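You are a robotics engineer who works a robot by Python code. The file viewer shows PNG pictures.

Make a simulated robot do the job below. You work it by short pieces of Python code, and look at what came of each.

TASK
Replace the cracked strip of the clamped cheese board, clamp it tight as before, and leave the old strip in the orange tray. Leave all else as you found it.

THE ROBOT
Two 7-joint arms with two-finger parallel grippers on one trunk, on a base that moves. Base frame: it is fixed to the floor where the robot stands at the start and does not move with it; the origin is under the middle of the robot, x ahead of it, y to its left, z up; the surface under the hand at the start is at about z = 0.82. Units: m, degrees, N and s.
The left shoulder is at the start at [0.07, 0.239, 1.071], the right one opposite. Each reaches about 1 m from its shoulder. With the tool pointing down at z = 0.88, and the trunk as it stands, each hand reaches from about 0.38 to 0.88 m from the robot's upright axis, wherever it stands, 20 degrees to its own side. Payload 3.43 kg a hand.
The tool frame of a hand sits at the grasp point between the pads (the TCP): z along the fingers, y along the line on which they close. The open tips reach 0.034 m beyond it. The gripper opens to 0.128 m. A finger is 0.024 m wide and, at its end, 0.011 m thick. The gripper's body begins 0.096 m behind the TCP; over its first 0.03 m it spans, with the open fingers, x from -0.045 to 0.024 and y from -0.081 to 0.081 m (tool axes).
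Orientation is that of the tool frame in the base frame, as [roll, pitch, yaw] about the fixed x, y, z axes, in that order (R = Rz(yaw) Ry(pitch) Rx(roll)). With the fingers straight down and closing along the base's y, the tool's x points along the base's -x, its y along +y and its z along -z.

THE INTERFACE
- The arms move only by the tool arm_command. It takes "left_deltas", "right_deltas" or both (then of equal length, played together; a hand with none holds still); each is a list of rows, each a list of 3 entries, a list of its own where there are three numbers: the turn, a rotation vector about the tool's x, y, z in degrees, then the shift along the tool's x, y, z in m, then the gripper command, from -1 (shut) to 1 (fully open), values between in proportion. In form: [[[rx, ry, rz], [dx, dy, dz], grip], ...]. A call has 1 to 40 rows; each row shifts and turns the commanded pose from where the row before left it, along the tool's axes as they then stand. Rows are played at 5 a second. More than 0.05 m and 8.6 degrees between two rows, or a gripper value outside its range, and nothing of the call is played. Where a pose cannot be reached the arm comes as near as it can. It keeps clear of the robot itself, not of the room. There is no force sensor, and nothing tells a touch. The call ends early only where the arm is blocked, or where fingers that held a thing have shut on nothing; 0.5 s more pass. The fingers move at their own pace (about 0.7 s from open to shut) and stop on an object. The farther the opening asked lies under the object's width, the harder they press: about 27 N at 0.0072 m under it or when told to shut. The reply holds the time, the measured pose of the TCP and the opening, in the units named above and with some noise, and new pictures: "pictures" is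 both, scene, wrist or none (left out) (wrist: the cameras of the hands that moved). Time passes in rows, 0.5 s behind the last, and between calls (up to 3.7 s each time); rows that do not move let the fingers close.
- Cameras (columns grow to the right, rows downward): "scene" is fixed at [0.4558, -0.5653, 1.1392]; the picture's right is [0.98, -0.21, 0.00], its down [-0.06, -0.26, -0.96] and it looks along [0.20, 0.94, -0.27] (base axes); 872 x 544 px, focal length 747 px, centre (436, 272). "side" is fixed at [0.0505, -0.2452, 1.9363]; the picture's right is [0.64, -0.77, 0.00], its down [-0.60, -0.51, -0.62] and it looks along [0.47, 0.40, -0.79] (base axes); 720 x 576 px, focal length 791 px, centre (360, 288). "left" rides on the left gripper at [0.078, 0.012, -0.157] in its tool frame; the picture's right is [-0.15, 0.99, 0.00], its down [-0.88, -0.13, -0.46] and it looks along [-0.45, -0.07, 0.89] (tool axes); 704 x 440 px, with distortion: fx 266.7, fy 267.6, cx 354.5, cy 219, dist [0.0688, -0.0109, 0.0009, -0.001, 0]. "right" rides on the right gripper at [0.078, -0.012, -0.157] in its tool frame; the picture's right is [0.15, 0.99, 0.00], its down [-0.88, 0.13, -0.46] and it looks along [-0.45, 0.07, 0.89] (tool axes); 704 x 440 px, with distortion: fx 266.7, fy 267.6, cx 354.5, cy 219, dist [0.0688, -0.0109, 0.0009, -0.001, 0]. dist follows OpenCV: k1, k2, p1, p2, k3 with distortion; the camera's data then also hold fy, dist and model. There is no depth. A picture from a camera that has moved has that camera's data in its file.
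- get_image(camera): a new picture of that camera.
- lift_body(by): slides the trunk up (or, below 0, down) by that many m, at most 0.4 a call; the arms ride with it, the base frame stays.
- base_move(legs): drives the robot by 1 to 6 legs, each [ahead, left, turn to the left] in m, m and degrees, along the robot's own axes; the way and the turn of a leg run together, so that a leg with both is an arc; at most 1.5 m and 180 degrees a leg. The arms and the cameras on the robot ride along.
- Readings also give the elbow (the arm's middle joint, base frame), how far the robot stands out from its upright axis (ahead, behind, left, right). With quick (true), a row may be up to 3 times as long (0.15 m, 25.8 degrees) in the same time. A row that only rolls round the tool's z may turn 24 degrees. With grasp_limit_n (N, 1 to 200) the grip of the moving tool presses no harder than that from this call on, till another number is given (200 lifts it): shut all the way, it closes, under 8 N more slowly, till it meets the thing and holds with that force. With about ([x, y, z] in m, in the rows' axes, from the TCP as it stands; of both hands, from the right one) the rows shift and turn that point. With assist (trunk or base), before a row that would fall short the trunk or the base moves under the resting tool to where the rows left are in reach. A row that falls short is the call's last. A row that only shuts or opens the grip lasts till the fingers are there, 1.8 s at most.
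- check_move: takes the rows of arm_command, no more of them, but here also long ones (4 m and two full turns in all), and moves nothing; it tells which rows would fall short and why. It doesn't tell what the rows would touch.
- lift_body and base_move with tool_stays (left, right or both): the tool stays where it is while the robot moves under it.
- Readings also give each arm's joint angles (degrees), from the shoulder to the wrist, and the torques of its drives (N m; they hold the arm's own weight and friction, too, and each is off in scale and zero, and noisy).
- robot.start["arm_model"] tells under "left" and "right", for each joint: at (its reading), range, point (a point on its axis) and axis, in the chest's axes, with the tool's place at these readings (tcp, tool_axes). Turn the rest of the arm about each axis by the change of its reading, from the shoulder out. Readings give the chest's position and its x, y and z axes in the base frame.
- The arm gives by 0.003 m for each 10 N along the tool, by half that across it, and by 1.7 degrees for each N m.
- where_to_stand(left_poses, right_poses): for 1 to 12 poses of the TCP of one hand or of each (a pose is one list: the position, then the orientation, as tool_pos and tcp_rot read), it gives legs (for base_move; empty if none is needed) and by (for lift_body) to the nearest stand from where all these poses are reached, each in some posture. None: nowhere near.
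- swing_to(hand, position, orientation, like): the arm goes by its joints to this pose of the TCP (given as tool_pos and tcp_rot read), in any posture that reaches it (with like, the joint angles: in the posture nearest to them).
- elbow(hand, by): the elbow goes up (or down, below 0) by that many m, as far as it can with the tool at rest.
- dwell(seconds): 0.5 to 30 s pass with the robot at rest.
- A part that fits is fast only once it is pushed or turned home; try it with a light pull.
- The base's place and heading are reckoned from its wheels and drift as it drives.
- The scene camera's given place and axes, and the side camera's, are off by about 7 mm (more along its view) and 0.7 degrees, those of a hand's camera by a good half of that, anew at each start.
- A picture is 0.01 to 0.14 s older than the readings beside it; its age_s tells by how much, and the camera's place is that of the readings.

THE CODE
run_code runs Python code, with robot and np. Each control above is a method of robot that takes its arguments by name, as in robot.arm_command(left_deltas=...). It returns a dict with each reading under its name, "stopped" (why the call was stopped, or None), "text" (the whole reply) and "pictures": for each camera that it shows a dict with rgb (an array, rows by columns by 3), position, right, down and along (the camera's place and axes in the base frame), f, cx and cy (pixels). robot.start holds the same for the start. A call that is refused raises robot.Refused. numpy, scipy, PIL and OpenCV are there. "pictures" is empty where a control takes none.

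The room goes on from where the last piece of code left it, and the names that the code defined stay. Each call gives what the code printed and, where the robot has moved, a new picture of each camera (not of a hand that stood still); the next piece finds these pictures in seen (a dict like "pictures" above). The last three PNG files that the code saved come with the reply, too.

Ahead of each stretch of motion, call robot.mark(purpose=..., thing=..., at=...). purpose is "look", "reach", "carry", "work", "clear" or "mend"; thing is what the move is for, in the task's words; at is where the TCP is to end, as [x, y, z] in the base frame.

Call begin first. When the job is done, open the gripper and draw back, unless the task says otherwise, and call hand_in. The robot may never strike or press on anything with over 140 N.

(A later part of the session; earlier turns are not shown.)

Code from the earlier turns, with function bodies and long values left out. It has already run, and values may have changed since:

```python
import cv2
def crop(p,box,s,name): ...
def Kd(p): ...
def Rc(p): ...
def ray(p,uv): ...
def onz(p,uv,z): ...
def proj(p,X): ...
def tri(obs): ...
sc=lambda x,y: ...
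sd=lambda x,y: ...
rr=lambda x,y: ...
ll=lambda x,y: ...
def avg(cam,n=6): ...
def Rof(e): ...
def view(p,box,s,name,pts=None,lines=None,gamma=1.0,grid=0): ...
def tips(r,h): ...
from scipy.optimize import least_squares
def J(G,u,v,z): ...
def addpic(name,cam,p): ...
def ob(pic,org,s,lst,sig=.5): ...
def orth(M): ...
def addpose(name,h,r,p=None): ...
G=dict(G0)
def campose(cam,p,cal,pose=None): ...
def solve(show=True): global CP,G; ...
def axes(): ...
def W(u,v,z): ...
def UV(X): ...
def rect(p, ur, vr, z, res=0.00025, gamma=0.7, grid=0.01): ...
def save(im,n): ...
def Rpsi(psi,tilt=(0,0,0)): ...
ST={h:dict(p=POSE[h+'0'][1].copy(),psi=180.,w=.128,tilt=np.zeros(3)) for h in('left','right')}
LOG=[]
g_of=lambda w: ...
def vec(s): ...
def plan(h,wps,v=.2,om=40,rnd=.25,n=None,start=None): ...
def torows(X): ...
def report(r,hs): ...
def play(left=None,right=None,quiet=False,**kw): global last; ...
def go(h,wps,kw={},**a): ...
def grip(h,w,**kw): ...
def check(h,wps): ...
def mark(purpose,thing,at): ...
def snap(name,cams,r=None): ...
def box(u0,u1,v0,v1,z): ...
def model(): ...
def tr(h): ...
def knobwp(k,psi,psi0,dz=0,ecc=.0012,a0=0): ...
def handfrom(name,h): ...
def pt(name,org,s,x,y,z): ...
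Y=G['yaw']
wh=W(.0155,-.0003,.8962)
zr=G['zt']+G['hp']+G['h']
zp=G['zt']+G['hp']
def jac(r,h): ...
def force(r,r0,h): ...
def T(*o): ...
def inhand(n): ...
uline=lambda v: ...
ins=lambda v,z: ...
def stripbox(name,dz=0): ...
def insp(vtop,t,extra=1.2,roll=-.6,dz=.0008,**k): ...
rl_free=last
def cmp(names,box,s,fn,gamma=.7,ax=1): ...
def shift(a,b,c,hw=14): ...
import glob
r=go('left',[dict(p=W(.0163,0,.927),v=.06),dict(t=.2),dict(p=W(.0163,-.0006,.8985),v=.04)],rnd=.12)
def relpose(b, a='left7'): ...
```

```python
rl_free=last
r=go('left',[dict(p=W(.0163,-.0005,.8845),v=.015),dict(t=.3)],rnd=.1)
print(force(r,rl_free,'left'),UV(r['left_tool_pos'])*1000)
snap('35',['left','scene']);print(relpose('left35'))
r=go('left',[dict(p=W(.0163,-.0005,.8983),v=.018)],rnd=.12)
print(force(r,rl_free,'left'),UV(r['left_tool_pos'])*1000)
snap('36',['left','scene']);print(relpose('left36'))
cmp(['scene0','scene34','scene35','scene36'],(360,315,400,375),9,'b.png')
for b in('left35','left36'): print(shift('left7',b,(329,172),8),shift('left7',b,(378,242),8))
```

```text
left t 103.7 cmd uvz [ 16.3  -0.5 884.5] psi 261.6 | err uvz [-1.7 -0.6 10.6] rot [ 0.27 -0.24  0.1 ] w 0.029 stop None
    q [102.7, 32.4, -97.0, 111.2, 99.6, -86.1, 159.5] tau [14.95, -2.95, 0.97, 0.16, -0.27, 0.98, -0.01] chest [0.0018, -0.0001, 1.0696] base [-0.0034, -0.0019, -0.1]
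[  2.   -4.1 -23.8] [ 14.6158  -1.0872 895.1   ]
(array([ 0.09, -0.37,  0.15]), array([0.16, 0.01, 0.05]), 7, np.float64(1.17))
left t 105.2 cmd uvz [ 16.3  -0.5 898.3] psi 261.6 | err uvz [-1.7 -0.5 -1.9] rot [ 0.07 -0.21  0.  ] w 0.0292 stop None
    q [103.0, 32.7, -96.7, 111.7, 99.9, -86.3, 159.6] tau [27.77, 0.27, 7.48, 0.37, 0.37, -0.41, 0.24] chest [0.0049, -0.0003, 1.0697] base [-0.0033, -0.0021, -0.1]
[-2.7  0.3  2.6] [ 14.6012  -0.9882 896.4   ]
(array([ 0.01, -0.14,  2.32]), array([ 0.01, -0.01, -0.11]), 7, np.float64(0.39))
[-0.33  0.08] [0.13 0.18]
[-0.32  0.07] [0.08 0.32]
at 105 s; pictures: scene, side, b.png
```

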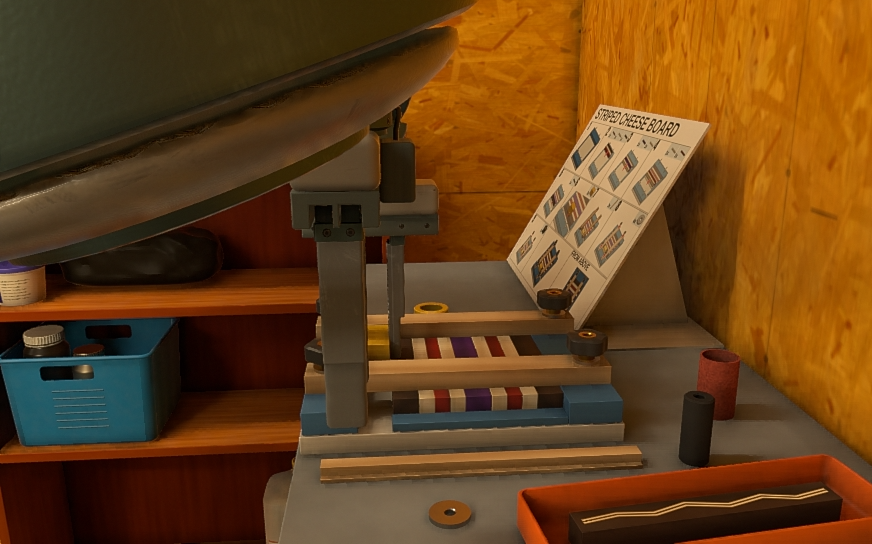

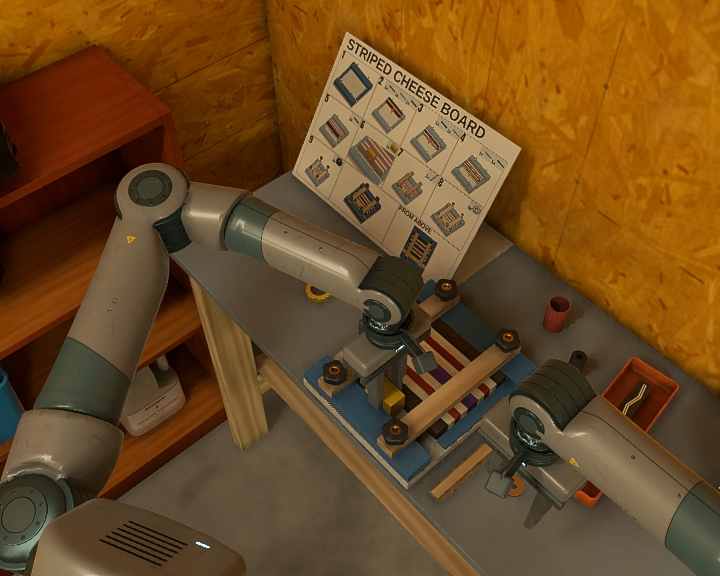

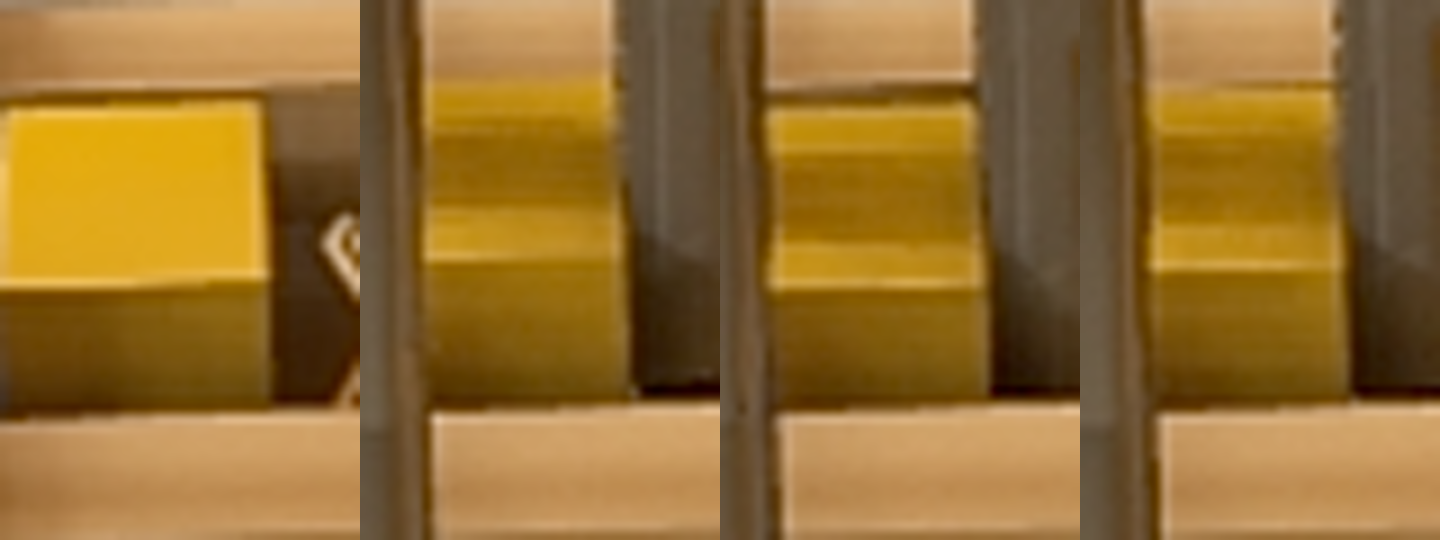

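```python
r=go('left',[dict(p=W(.0163,-.0004,.892),v=.015),dict(t=.2)],rnd=.1)
kL=W(G['ku0']+.0008,G['cv']+.0003,.9178)
mark('reach','near left clamp knob',kL)
r=go('left',[dict(p=W(.0163,-.0004,.8945),w=.05,t=.3),dict(t=.4),dict(p=W(.0163,0,.948),v=.1),dict(p=W(G['ku0']-.0004,G['cv']+.0003,.948),w=.056,v=.13)],rnd=.14)
snap('37',['left','scene','side'])
def knobs(lst,fn):
    save(np.hstack([rect(CP[c],(-.053,-.003),(s*G['cv']-.025,s*G['cv']+.025),.9,.000125,.5)[:400,:400] for c,s in lst]),fn)
knobs([('right9',1),('right28',1),('left37',1)],'a.png')
knobs([('right14',-1),('right24',-1),('left36',-1)],'b.png')
cmp(['side0','side37'],(350,360,420,430),10,'c.png')
```

```text
left t 106.2 cmd uvz [ 16.3  -0.4 892. ] psi 261.6 | err uvz [-1.  -0.3  2.9] rot [ 0.15 -0.33  0.  ] w 0.0292 stop None
    q [102.7, 32.6, -96.8, 111.6, 99.4, -86.2, 159.6] tau [22.05, 0.43, 5.03, 0.27, 0.44, -0.21, 0.11] chest [0.0045, -0.0007, 1.0699] base [-0.0034, -0.002, -0.1]
left t 109.3 cmd uvz [-28.5  68.2 948. ] psi 261.6 | err uvz [-3.4  0.7 -3. ] rot [0.01 0.1  0.  ] w 0.0569 stop None
    q [107.9, 43.9, -94.6, 118.9, 104.9, -90.6, 156.2] tau [23.08, -1.9, 6.84, -1.5, -0.23, -0.3, 0.11] chest [0.0038, -0.0001, 1.0712] base [-0.0034, -0.002, -0.1]
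at 109 s; pictures: scene, left, side, a.png, b.png, c.png
```

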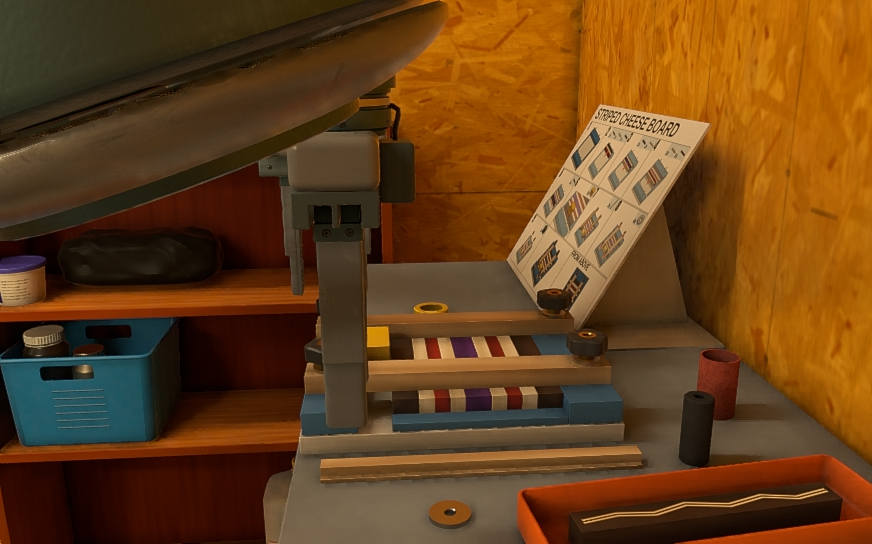

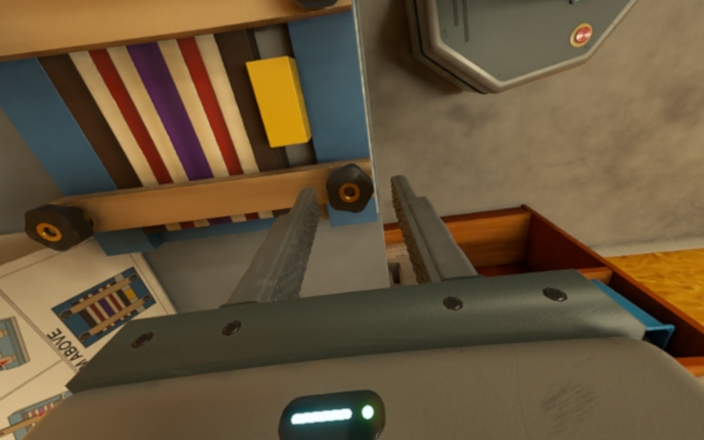

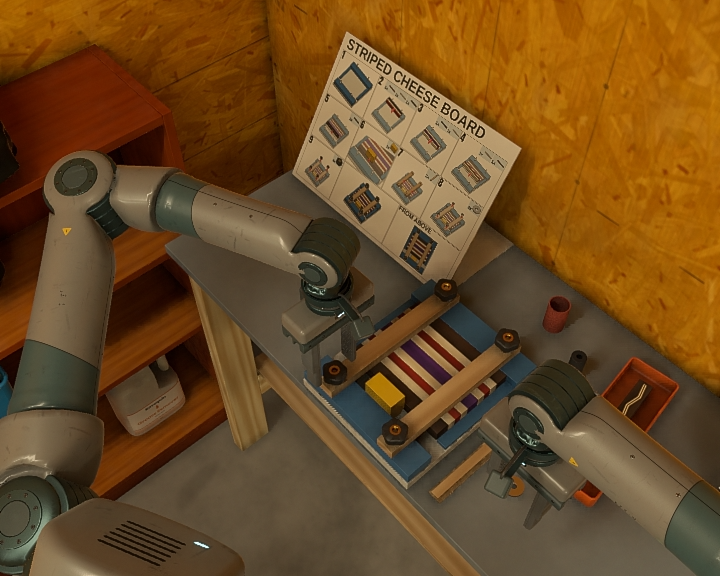

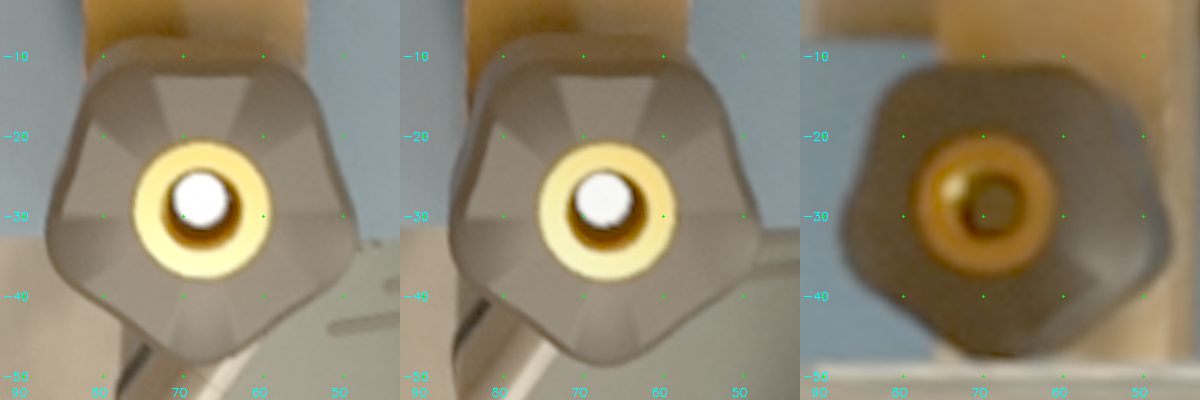

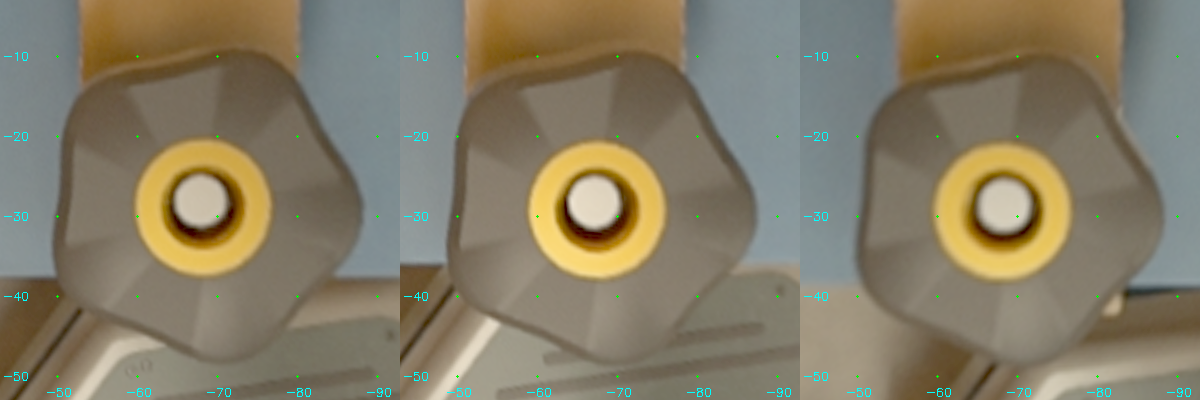

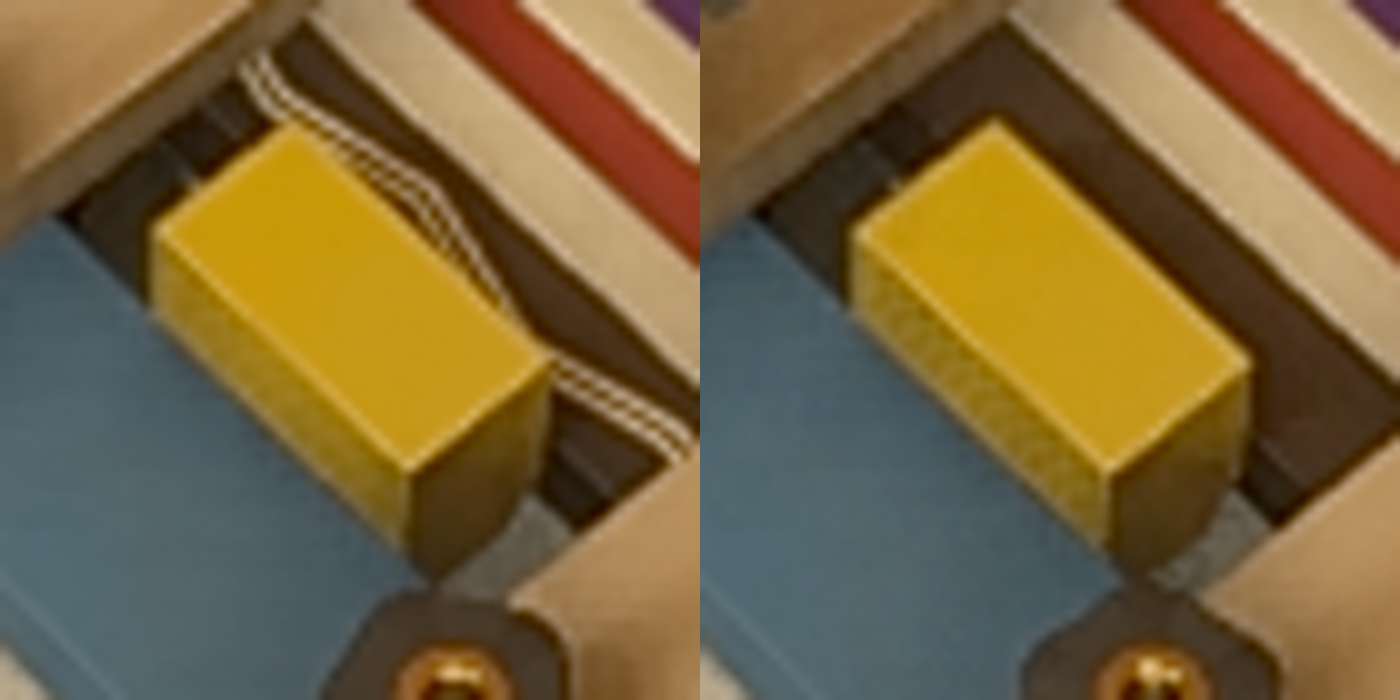

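```python
print(handfrom('left37','left'))
kL=W(G['ku0']+.0018,G['cv'],.919)
go('left',[knobwp(kL,Y+270,Y+90,dz=.0006)],v=.06,rnd=.15)
r=grip('left',0)
assert .034<r['left_gripper_width']<.039
snap('38',['left'])
mark('work','near left clamp knob',kL)
r=go('left',[knobwp(kL,Y+90+a,Y+90,dz=.0006*a/180) for a in (160,140,120,100,80,60,40,20,8)],om=40,rnd=.2)
snap('39',['left','scene','side'])
cmp(['left6','left38','left39'],(310,160,400,240),5,'a.png')
```

```text
[-32.984   69.0273 945.8137]
left t 110.5 cmd uvz [-27.5  67.9 919.6] psi 261.6 | err uvz [-1.9 -0.8  0.8] rot [0.01 0.1  0.  ] w 0.0569 stop None
    q [105.4, 43.7, -95.7, 119.4, 102.0, -88.9, 156.7] tau [24.12, -0.82, 7.34, -0.23, -0.35, 0.02, 0.16] chest [0.0039, -0.0, 1.0712] base [-0.0034, -0.002, -0.1]
left t 111.4 cmd uvz [-27.5  67.9 919.6] psi 261.6 | err uvz [ 0.  -0.9 -1.1] rot [-0. -0.  0.] w 0.0364 stop None
    q [105.3, 43.7, -95.7, 119.5, 101.8, -88.8, 156.8] tau [23.85, -1.37, 7.16, 0.78, 0.69, -0.28, 0.06] chest [0.0043, 0.0003, 1.0708] base [-0.0033, -0.002, -0.1]
left t 116.7 cmd uvz [-25.1  68.  919. ] psi 89.6 | err uvz [-2.4  0.6 -1.8] rot [ 0.1 -0.   0.1] w 0.0364 stop None
    q [97.5, 43.8, -85.4, 119.2, 99.3, -95.9, -14.3] tau [27.26, 0.79, 8.86, -1.97, -1.51, -0.13, -0.06] chest [0.0033, -0.0006, 1.0707] base [-0.0034, -0.002, -0.1]
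at 117 s; pictures: scene, left, side, a.png
```

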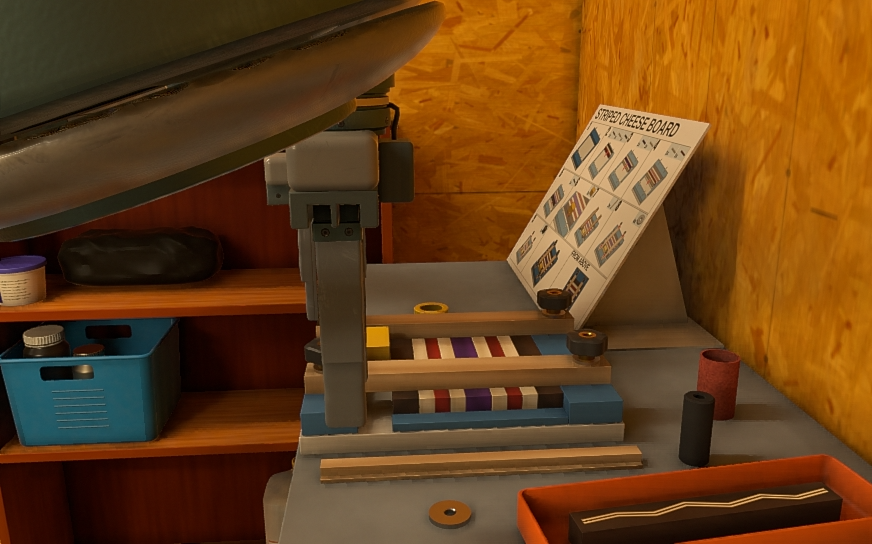

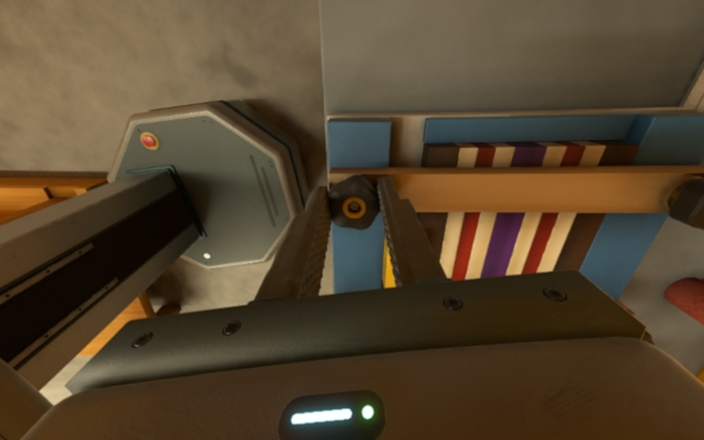

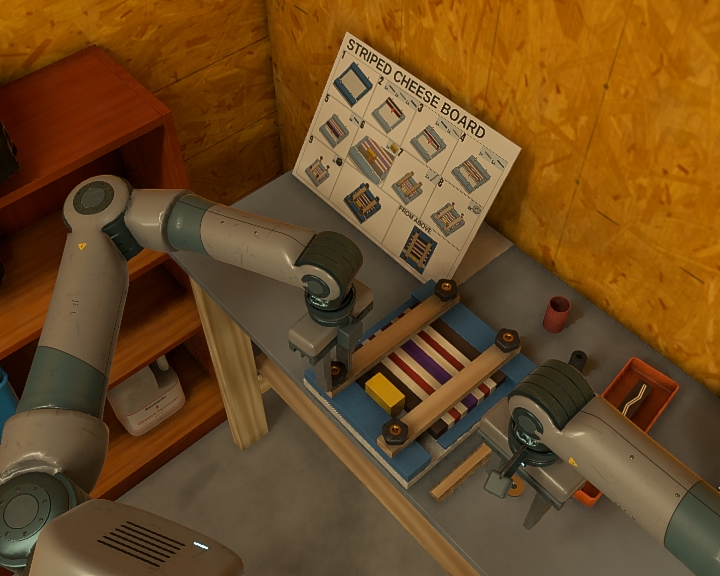

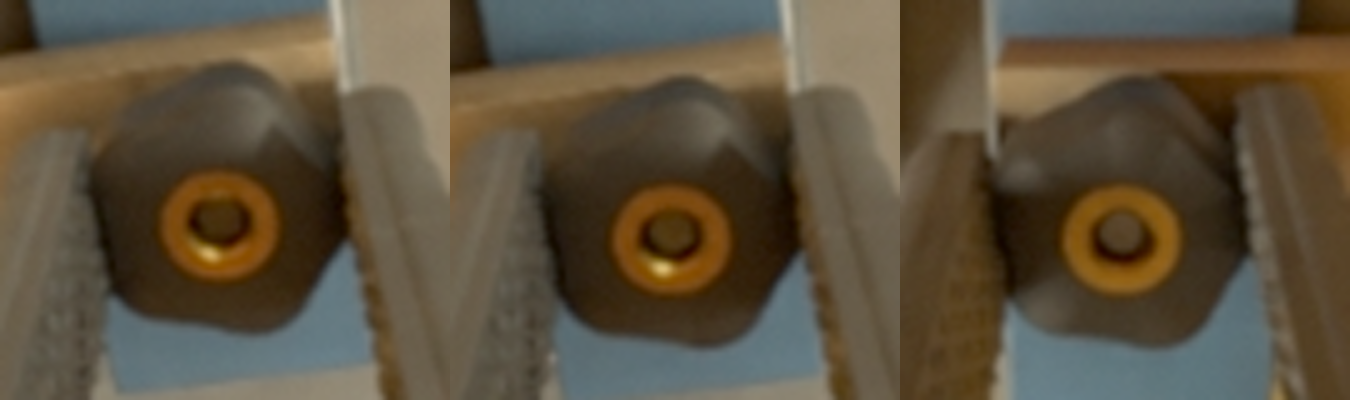

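```python
for a in (-2,-5,-9):
    r=go('left',[knobwp(kL,Y+90+a,Y+90)],om=20,rnd=.08)
    if abs(r['left_joint torques'][6])>.6 or r['left_gripper_width']>.037: break
snap('40',['left','scene','side'])
cmp(['left39','left40'],(310,160,400,240),7,'a.png')
knobs([('left5',1),('left40',1)],'b.png')
```

```text
left t 117.9 cmd uvz [-25.1  67.8 919. ] psi 79.6 | err uvz [-2.3  0.8 -1.9] rot [ 0.2  -0.04  0.2 ] w 0.0364 stop None
    q [97.5, 43.8, -85.5, 119.2, 99.3, -95.8, -24.2] tau [28.24, -0.25, 9.27, -2.03, -1.27, 0.43, -0.06] chest [0.0032, -0.0002, 1.071] base [-0.0034, -0.002, -0.1]
left t 118.6 cmd uvz [-25.1  67.8 919. ] psi 76.6 | err uvz [-2.2  0.9 -1.9] rot [0.12 0.07 0.4 ] w 0.0364 stop None
    q [97.4, 43.8, -85.4, 119.2, 99.3, -95.9, -26.9] tau [25.37, -0.15, 8.73, -1.25, -0.97, 0.29, -0.12] chest [0.0035, -0.0003, 1.071] base [-0.0034, -0.002, -0.1]
left t 119.4 cmd uvz [-25.1  67.7 919. ] psi 72.6 | err uvz [-2.2  1.  -1.9] rot [0.12 0.07 0.6 ] w 0.0364 stop None
    q [97.2, 43.8, -85.0, 119.3, 99.2, -96.1, -30.6] tau [26.62, -0.43, 9.34, -1.38, -0.81, 0.08, -0.13] chest [0.0037, -0.0003, 1.0709] base [-0.0034, -0.002, -0.1]
at 119 s; pictures: scene, left, side, a.png, b.png
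```

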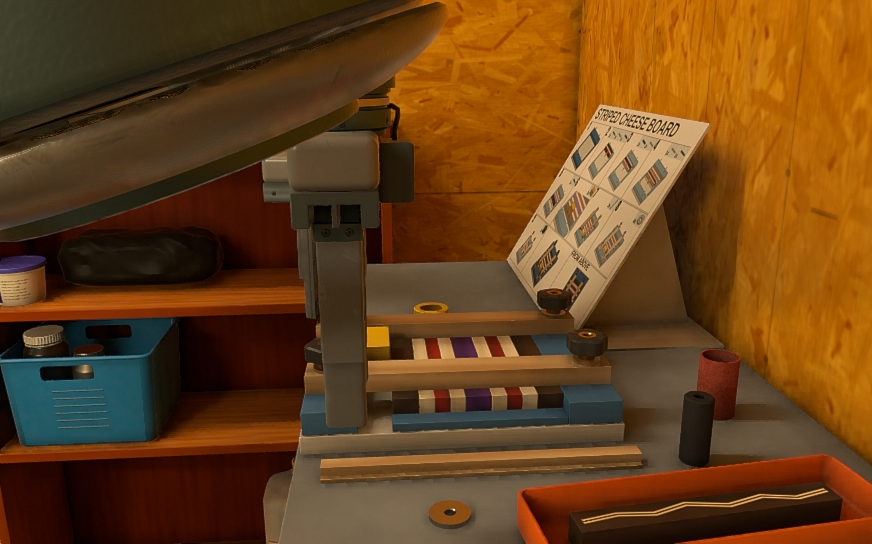

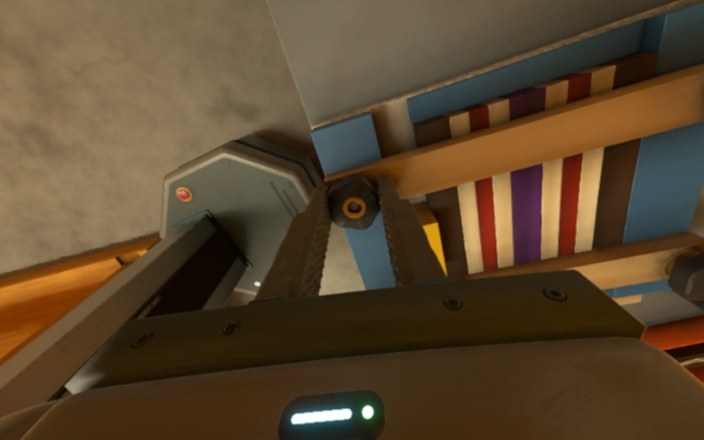

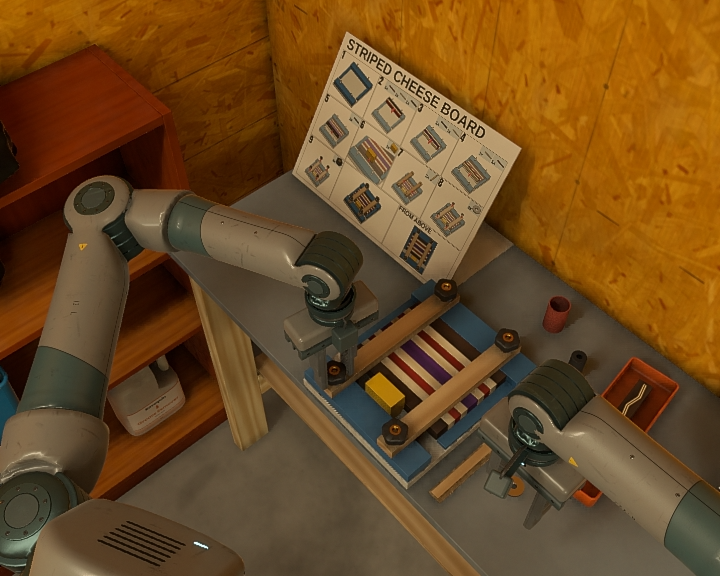

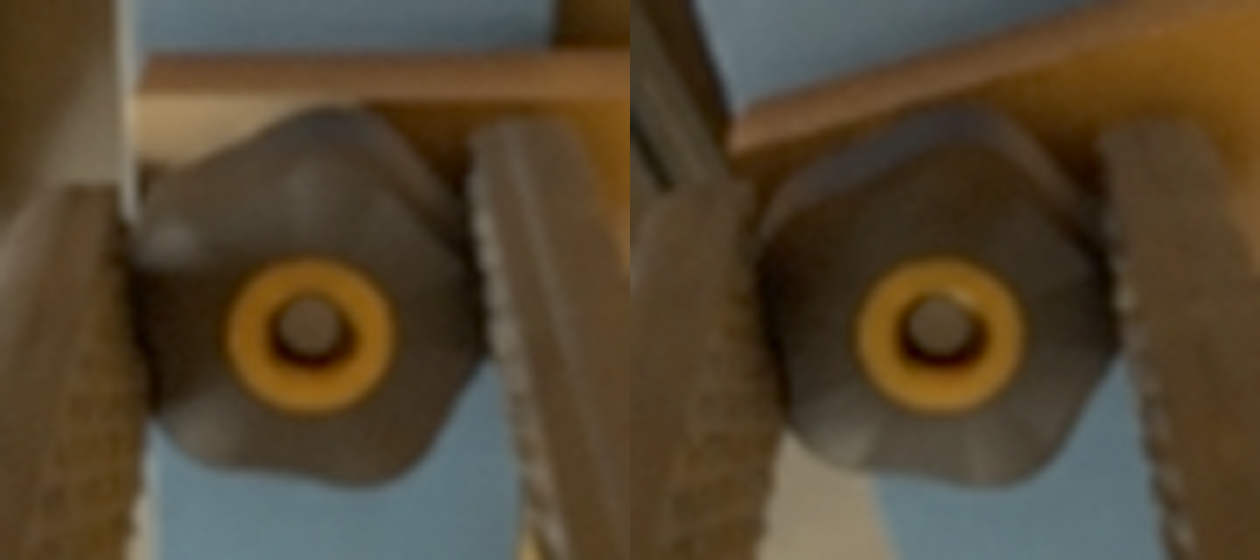

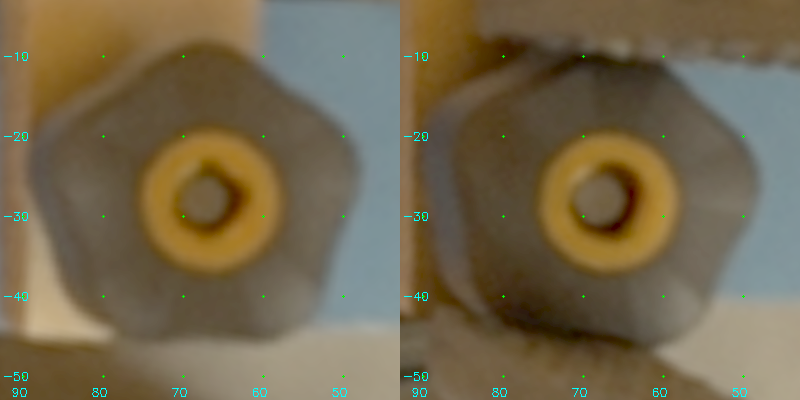

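```python
names=['left40']
for i,a in enumerate((-14,-19)):
    r=go('left',[knobwp(kL,Y+90+a,Y+90)],om=20,rnd=.08)
    snap('41'+'ab'[i],['left']);names.append('left41'+'ab'[i])
    if abs(r['left_joint torques'][6])>.42 or r['left_gripper_width']>.0369: break
cmp(['left39']+names,(320,165,390,240),5,'a.png')
knobs([(n,1) for n in names],'b.png')
```

```text
left t 120.3 cmd uvz [-25.1  67.6 919. ] psi 67.6 | err uvz [-2.1  1.  -1.9] rot [0.13 0.06 0.7 ] w 0.0364 stop None
    q [96.9, 43.7, -84.7, 119.2, 99.1, -96.4, -35.5] tau [27.28, -2.03, 9.43, -1.94, -0.99, 0.55, -0.25] chest [0.0039, 0.0009, 1.0705] base [-0.0034, -0.002, -0.1]
left t 121.1 cmd uvz [-25.2  67.5 919. ] psi 62.6 | err uvz [-2.   1.1 -1.9] rot [0.  0.  0.9] w 0.0364 stop None
    q [96.6, 43.7, -84.3, 119.2, 99.0, -96.6, -40.2] tau [27.15, -0.68, 9.65, -0.42, -0.99, 0.07, -0.24] chest [0.0041, 0.0005, 1.0704] base [-0.0034, -0.002, -0.1]
at 121 s; pictures: scene, left, side, a.png, b.png
```

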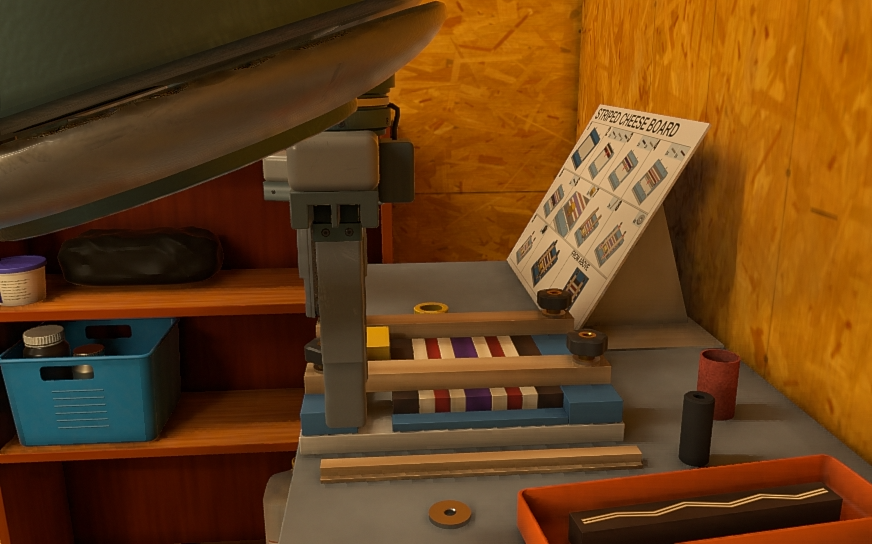

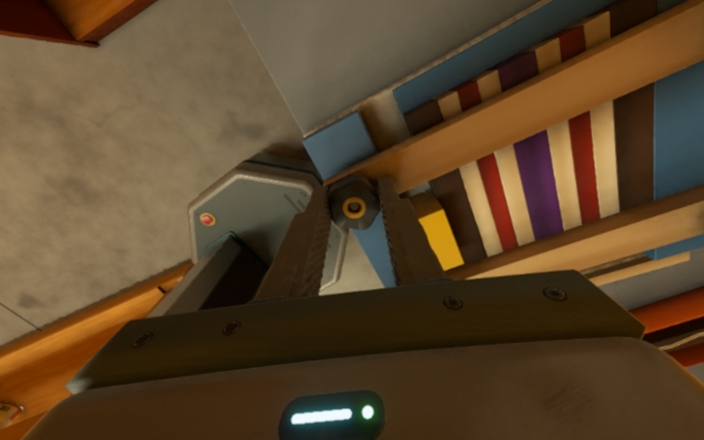

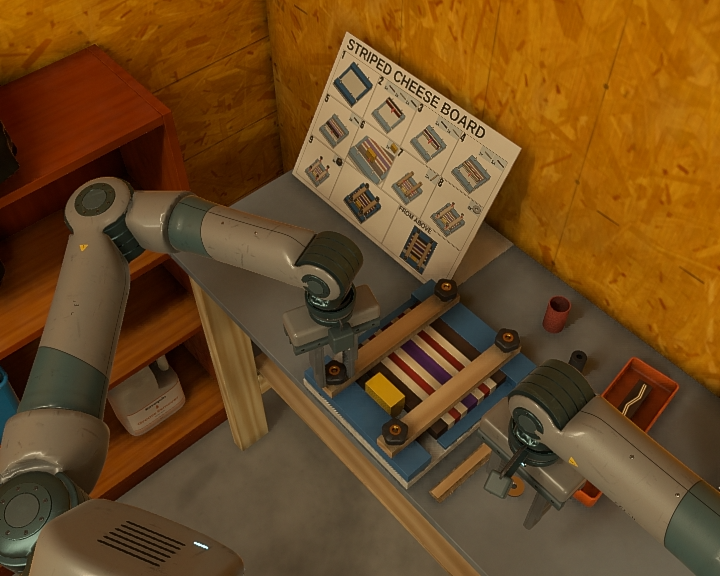

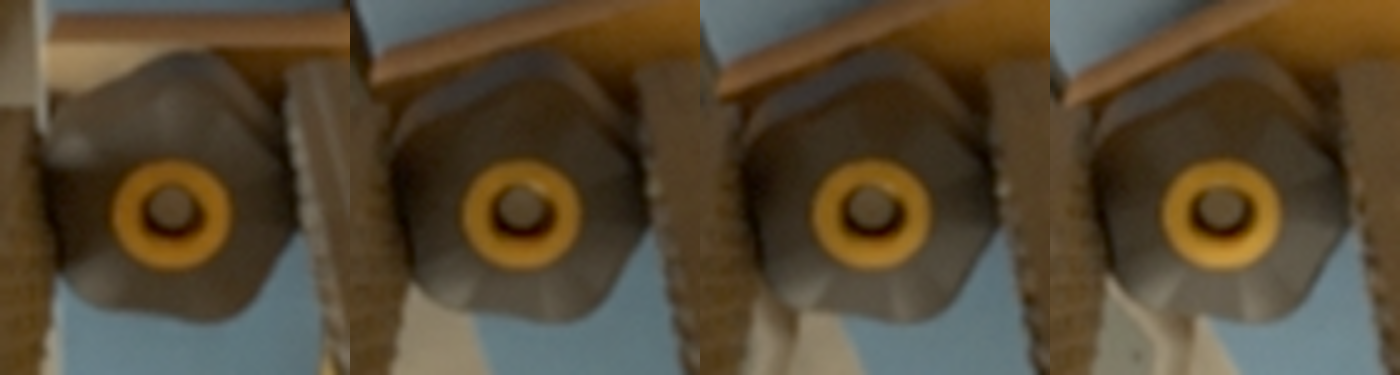

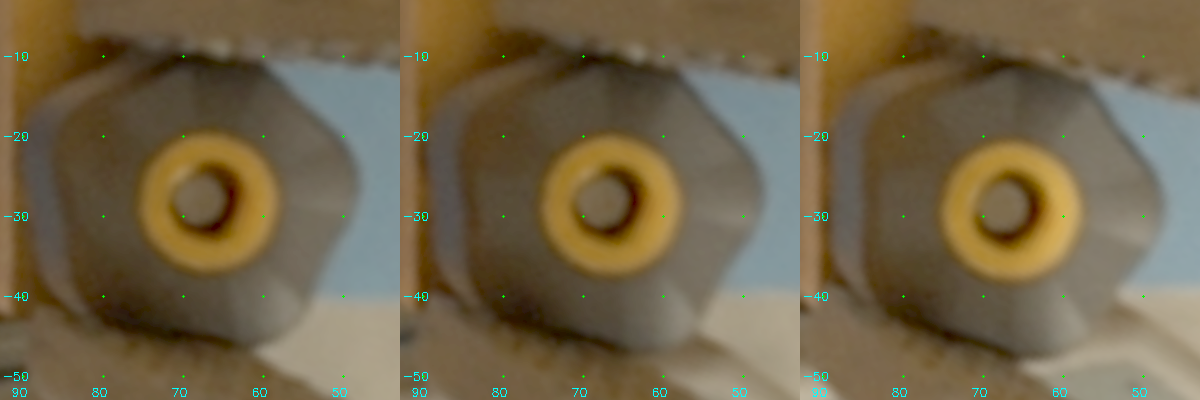

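```python
r=go('left',[knobwp(kL,Y+90-29,Y+90)],om=20,rnd=.08)
snap('42',['left'])
cmp(['left39','left41b','left42'],(320,165,390,240),6,'a.png')
```

```text
left t 122.3 cmd uvz [-25.2  67.3 919. ] psi 52.6 | err uvz [-1.7  1.2 -1.9] rot [0.12 0.16 1.4 ] w 0.0365 stop None
    q [96.0, 43.6, -83.5, 119.1, 98.9, -97.2, -49.7] tau [27.6, -1.75, 8.87, -0.73, -0.69, 0.25, -0.48] chest [0.0043, 0.0008, 1.0704] base [-0.0034, -0.002, -0.1]
at 122 s; pictures: scene, left, side, a.png
```

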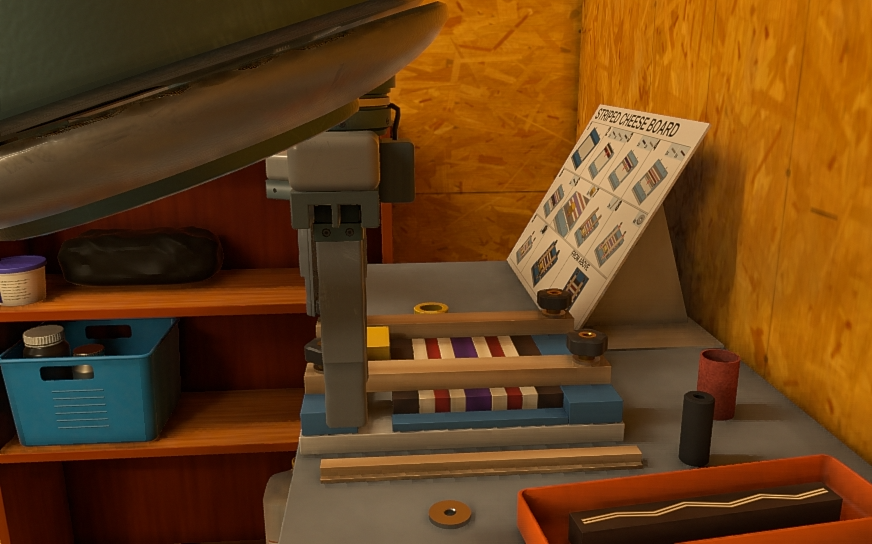

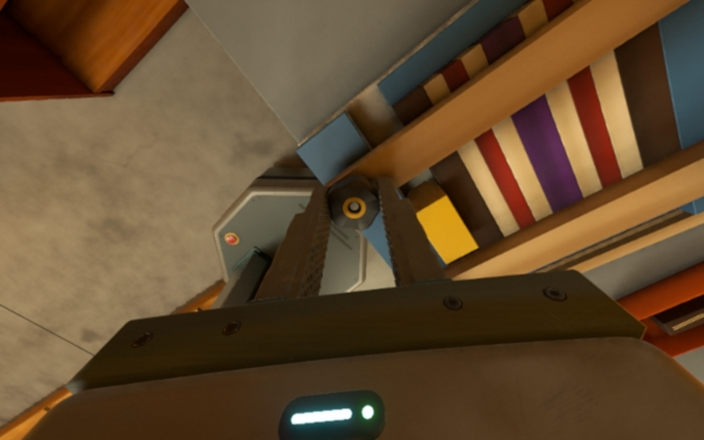

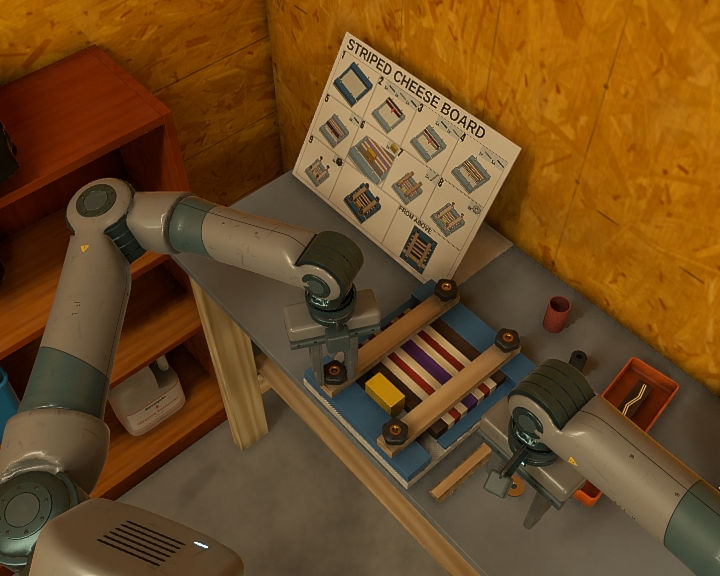

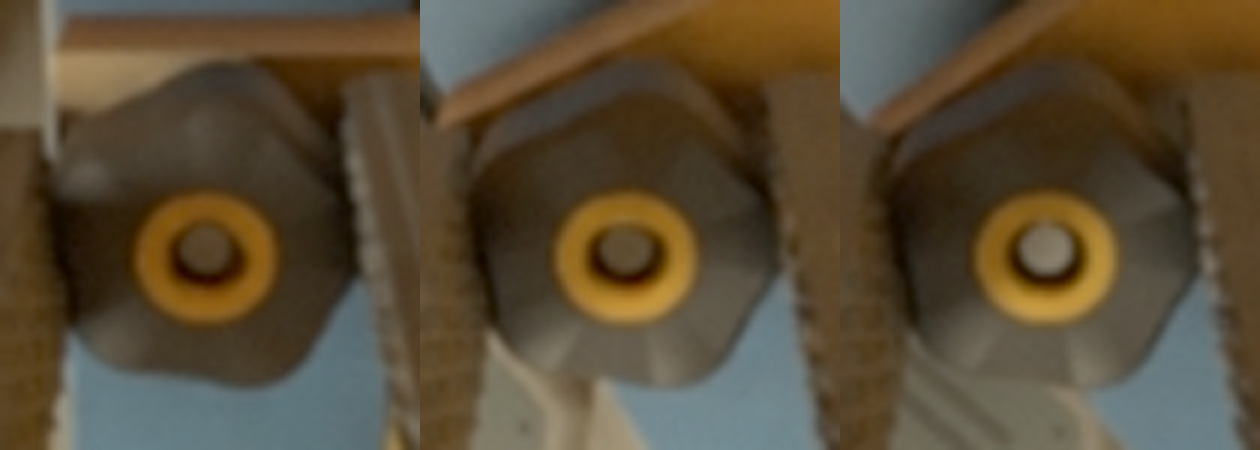

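```python
pl=W(-.06,.27,1.03)
mark('clear','near left clamp knob',pl)
p=ST['left']['p']
go('left',[dict(w=.056,t=.3),dict(t=.4),dict(p=p+[0,0,.045],v=.1)],rnd=.1)
kR=W(G['ku0']+.0012,-G['cv']+.0018,.9175)
mark('reach','near right clamp knob',kR)
XL=plan('left',[dict(p=pl,psi=Y+110,w=.128)])
w0=knobwp(kR,Y+210,Y+90,dz=.035)
XR=plan('right',[dict(t=.3),w0],v=.17)
r=play(left=XL,right=XR)
snap('43',['right','scene','side'])
knobs([('side0',1),('side43',1),('right43',1)],'a.png')
knobs([('side0',-1),('side43',-1),('right43',-1)],'b.png')
cmp(['scene0','scene9','scene28'],(300,330,355,385),8,'c.png')
print(handfrom('right43','right'))
```

```text
left t 124.4 cmd uvz [-25.2  67.3 964. ] psi 52.6 | err uvz [-1.3 -0.   0.4] rot [0.2 0.1 0.4] w 0.0563 stop None
    q [100.7, 42.8, -82.1, 116.9, 103.9, -99.9, -51.3] tau [25.35, -1.0, 7.9, -1.21, -0.14, -0.23, 0.07] chest [0.0039, 0.0003, 1.0707] base [-0.0034, -0.002, -0.1]
left t 127.6 cmd uvz [ -60.  270. 1030.] psi 101.6 | err uvz [-2.2  0.9 -0.9] rot [ 0.12 -0.08  0.  ] w 0.1263 stop None
    q [112.3, 64.3, -87.0, 108.9, 106.9, -108.3, -30.8] tau [18.89, -6.95, 7.93, -1.28, -0.28, -0.13, 0.13] chest [0.0046, 0.0012, 1.0694] base [-0.0034, -0.002, -0.1]
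right t 127.6 cmd uvz [-27.5 -65.  952.5] psi 201.6 | err uvz [-0.7 -0.6  0.1] rot [ 0.   0.  -0.3] w 0.0548 stop None
    q [104.4, 9.3, -87.9, 103.5, -75.4, 90.8, -106.9] tau [21.74, 2.64, 9.41, -1.52, 0.13, 0.18, 0.21] chest [0.0046, 0.0012, 1.0694] base [-0.0034, -0.002, -0.1]
[-28.3108 -64.6914 954.3788]
at 128 s; pictures: scene, right, left, side, a.png, b.png, c.png
```

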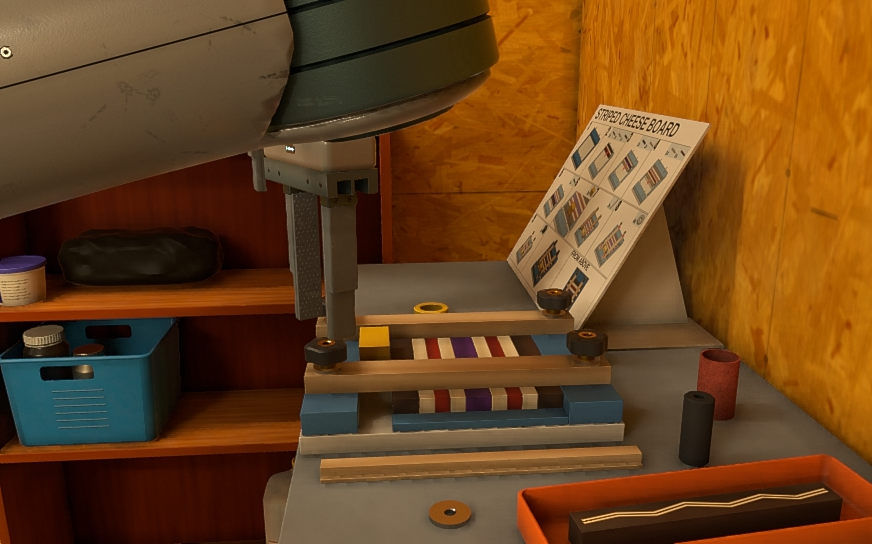

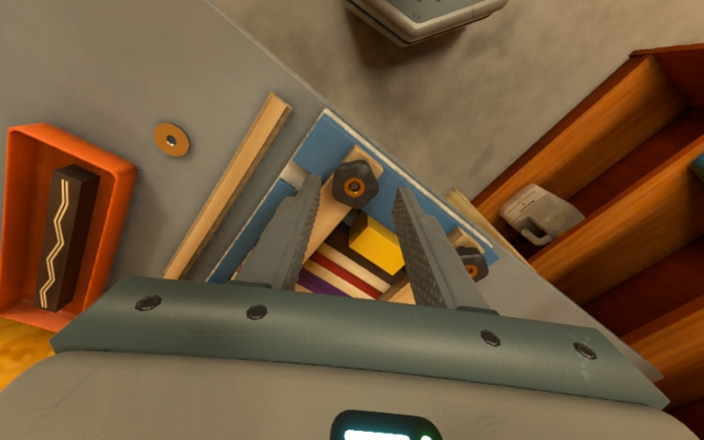

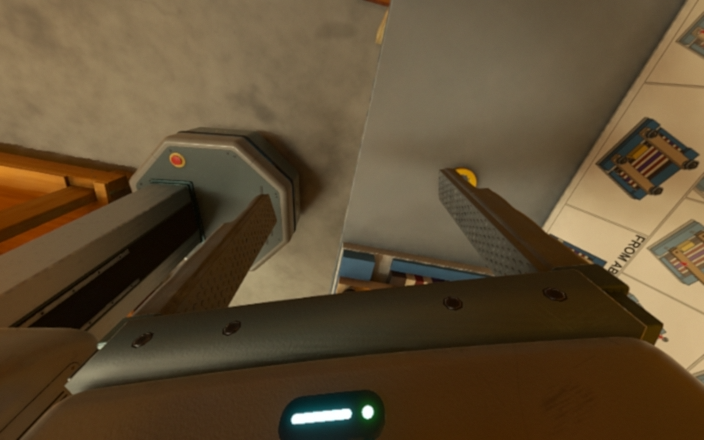

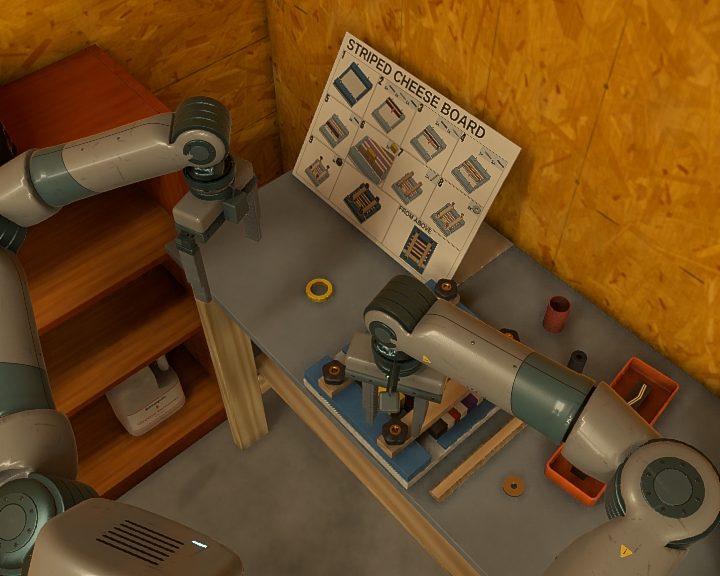

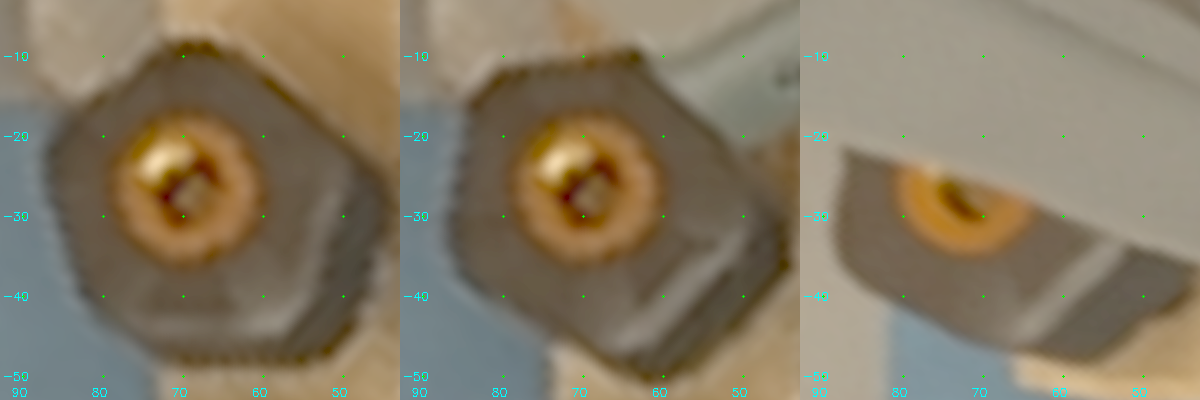

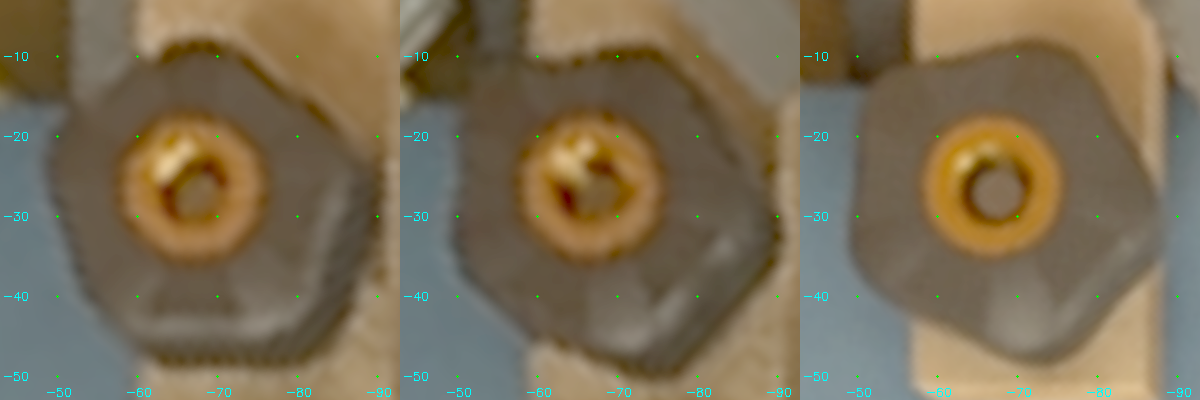

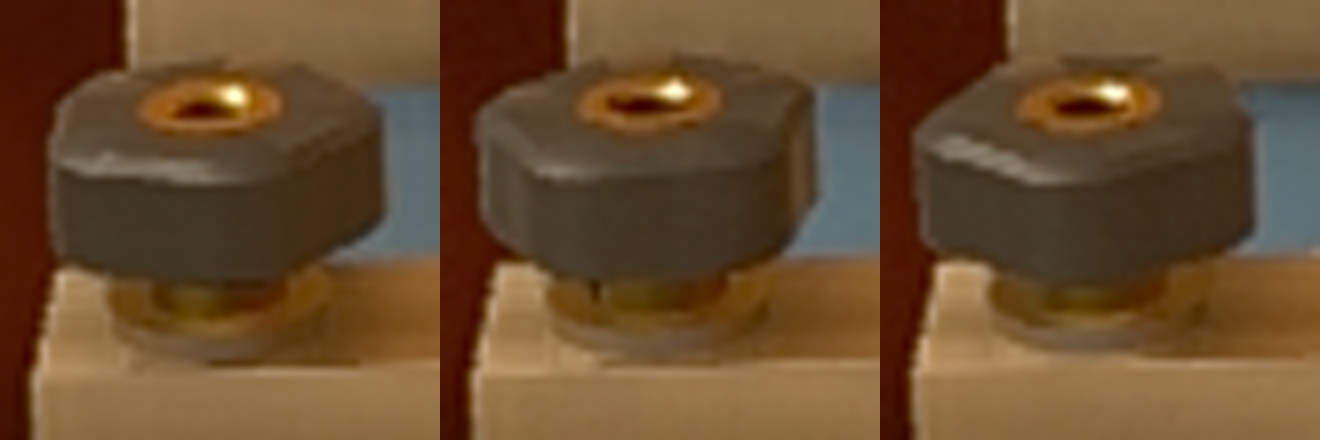

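```python
kR=W(G['ku0']+.0012,-G['cv']+.001,.9172)
go('right',[knobwp(kR,Y+211,Y+90,dz=.0004)],v=.06,rnd=.15)
r=grip('right',0)
assert .034<r['right_gripper_width']<.039
snap('44',['right'])
mark('work','near right clamp knob',kR)
r=go('right',[knobwp(kR,Y+90+a,Y+90,dz=.0006*a/180) for a in (100,80,60,40,20,0,-18)],om=40,rnd=.2)
snap('45',['right','scene'])
cmp(['right44','right45'],(320,165,400,240),7,'a.png')
```

```text
right t 129.1 cmd uvz [-27.5 -65.8 917.6] psi 202.6 | err uvz [-1.  -2.6 -2.6] rot [-0.17  0.15 -0.3 ] w 0.0548 stop None
    q [101.3, 9.6, -90.0, 105.0, -78.9, 88.9, -107.0] tau [21.51, 1.85, 9.46, -1.38, 0.24, 0.23, 0.2] chest [0.0046, 0.0012, 1.0694] base [-0.0034, -0.002, -0.1]
right t 130.1 cmd uvz [-27.5 -65.8 917.6] psi 202.6 | err uvz [-1.2 -2.5 -2.4] rot [-0.08  0.18  0.1 ] w 0.036 stop None
    q [101.2, 9.6, -90.0, 105.0, -78.8, 89.0, -107.3] tau [21.61, 1.28, 9.53, -1.33, 0.23, 0.12, 0.18] chest [0.0047, 0.0011, 1.0694] base [-0.0034, -0.002, -0.1]
right t 134.5 cmd uvz [-25.8 -67.2 917.1] psi 63.6 | err uvz [-2.4 -0.4 -0.5] rot [ 0.18 -0.09  0.9 ] w 0.036 stop None
    q [111.0, 8.8, -101.6, 105.4, -72.0, 76.8, 27.9] tau [22.64, 4.41, 8.61, -3.6, -1.07, 0.22, 0.62] chest [0.0041, 0.001, 1.0701] base [-0.0034, -0.002, -0.1]
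at 135 s; pictures: scene, right, side, a.png
```

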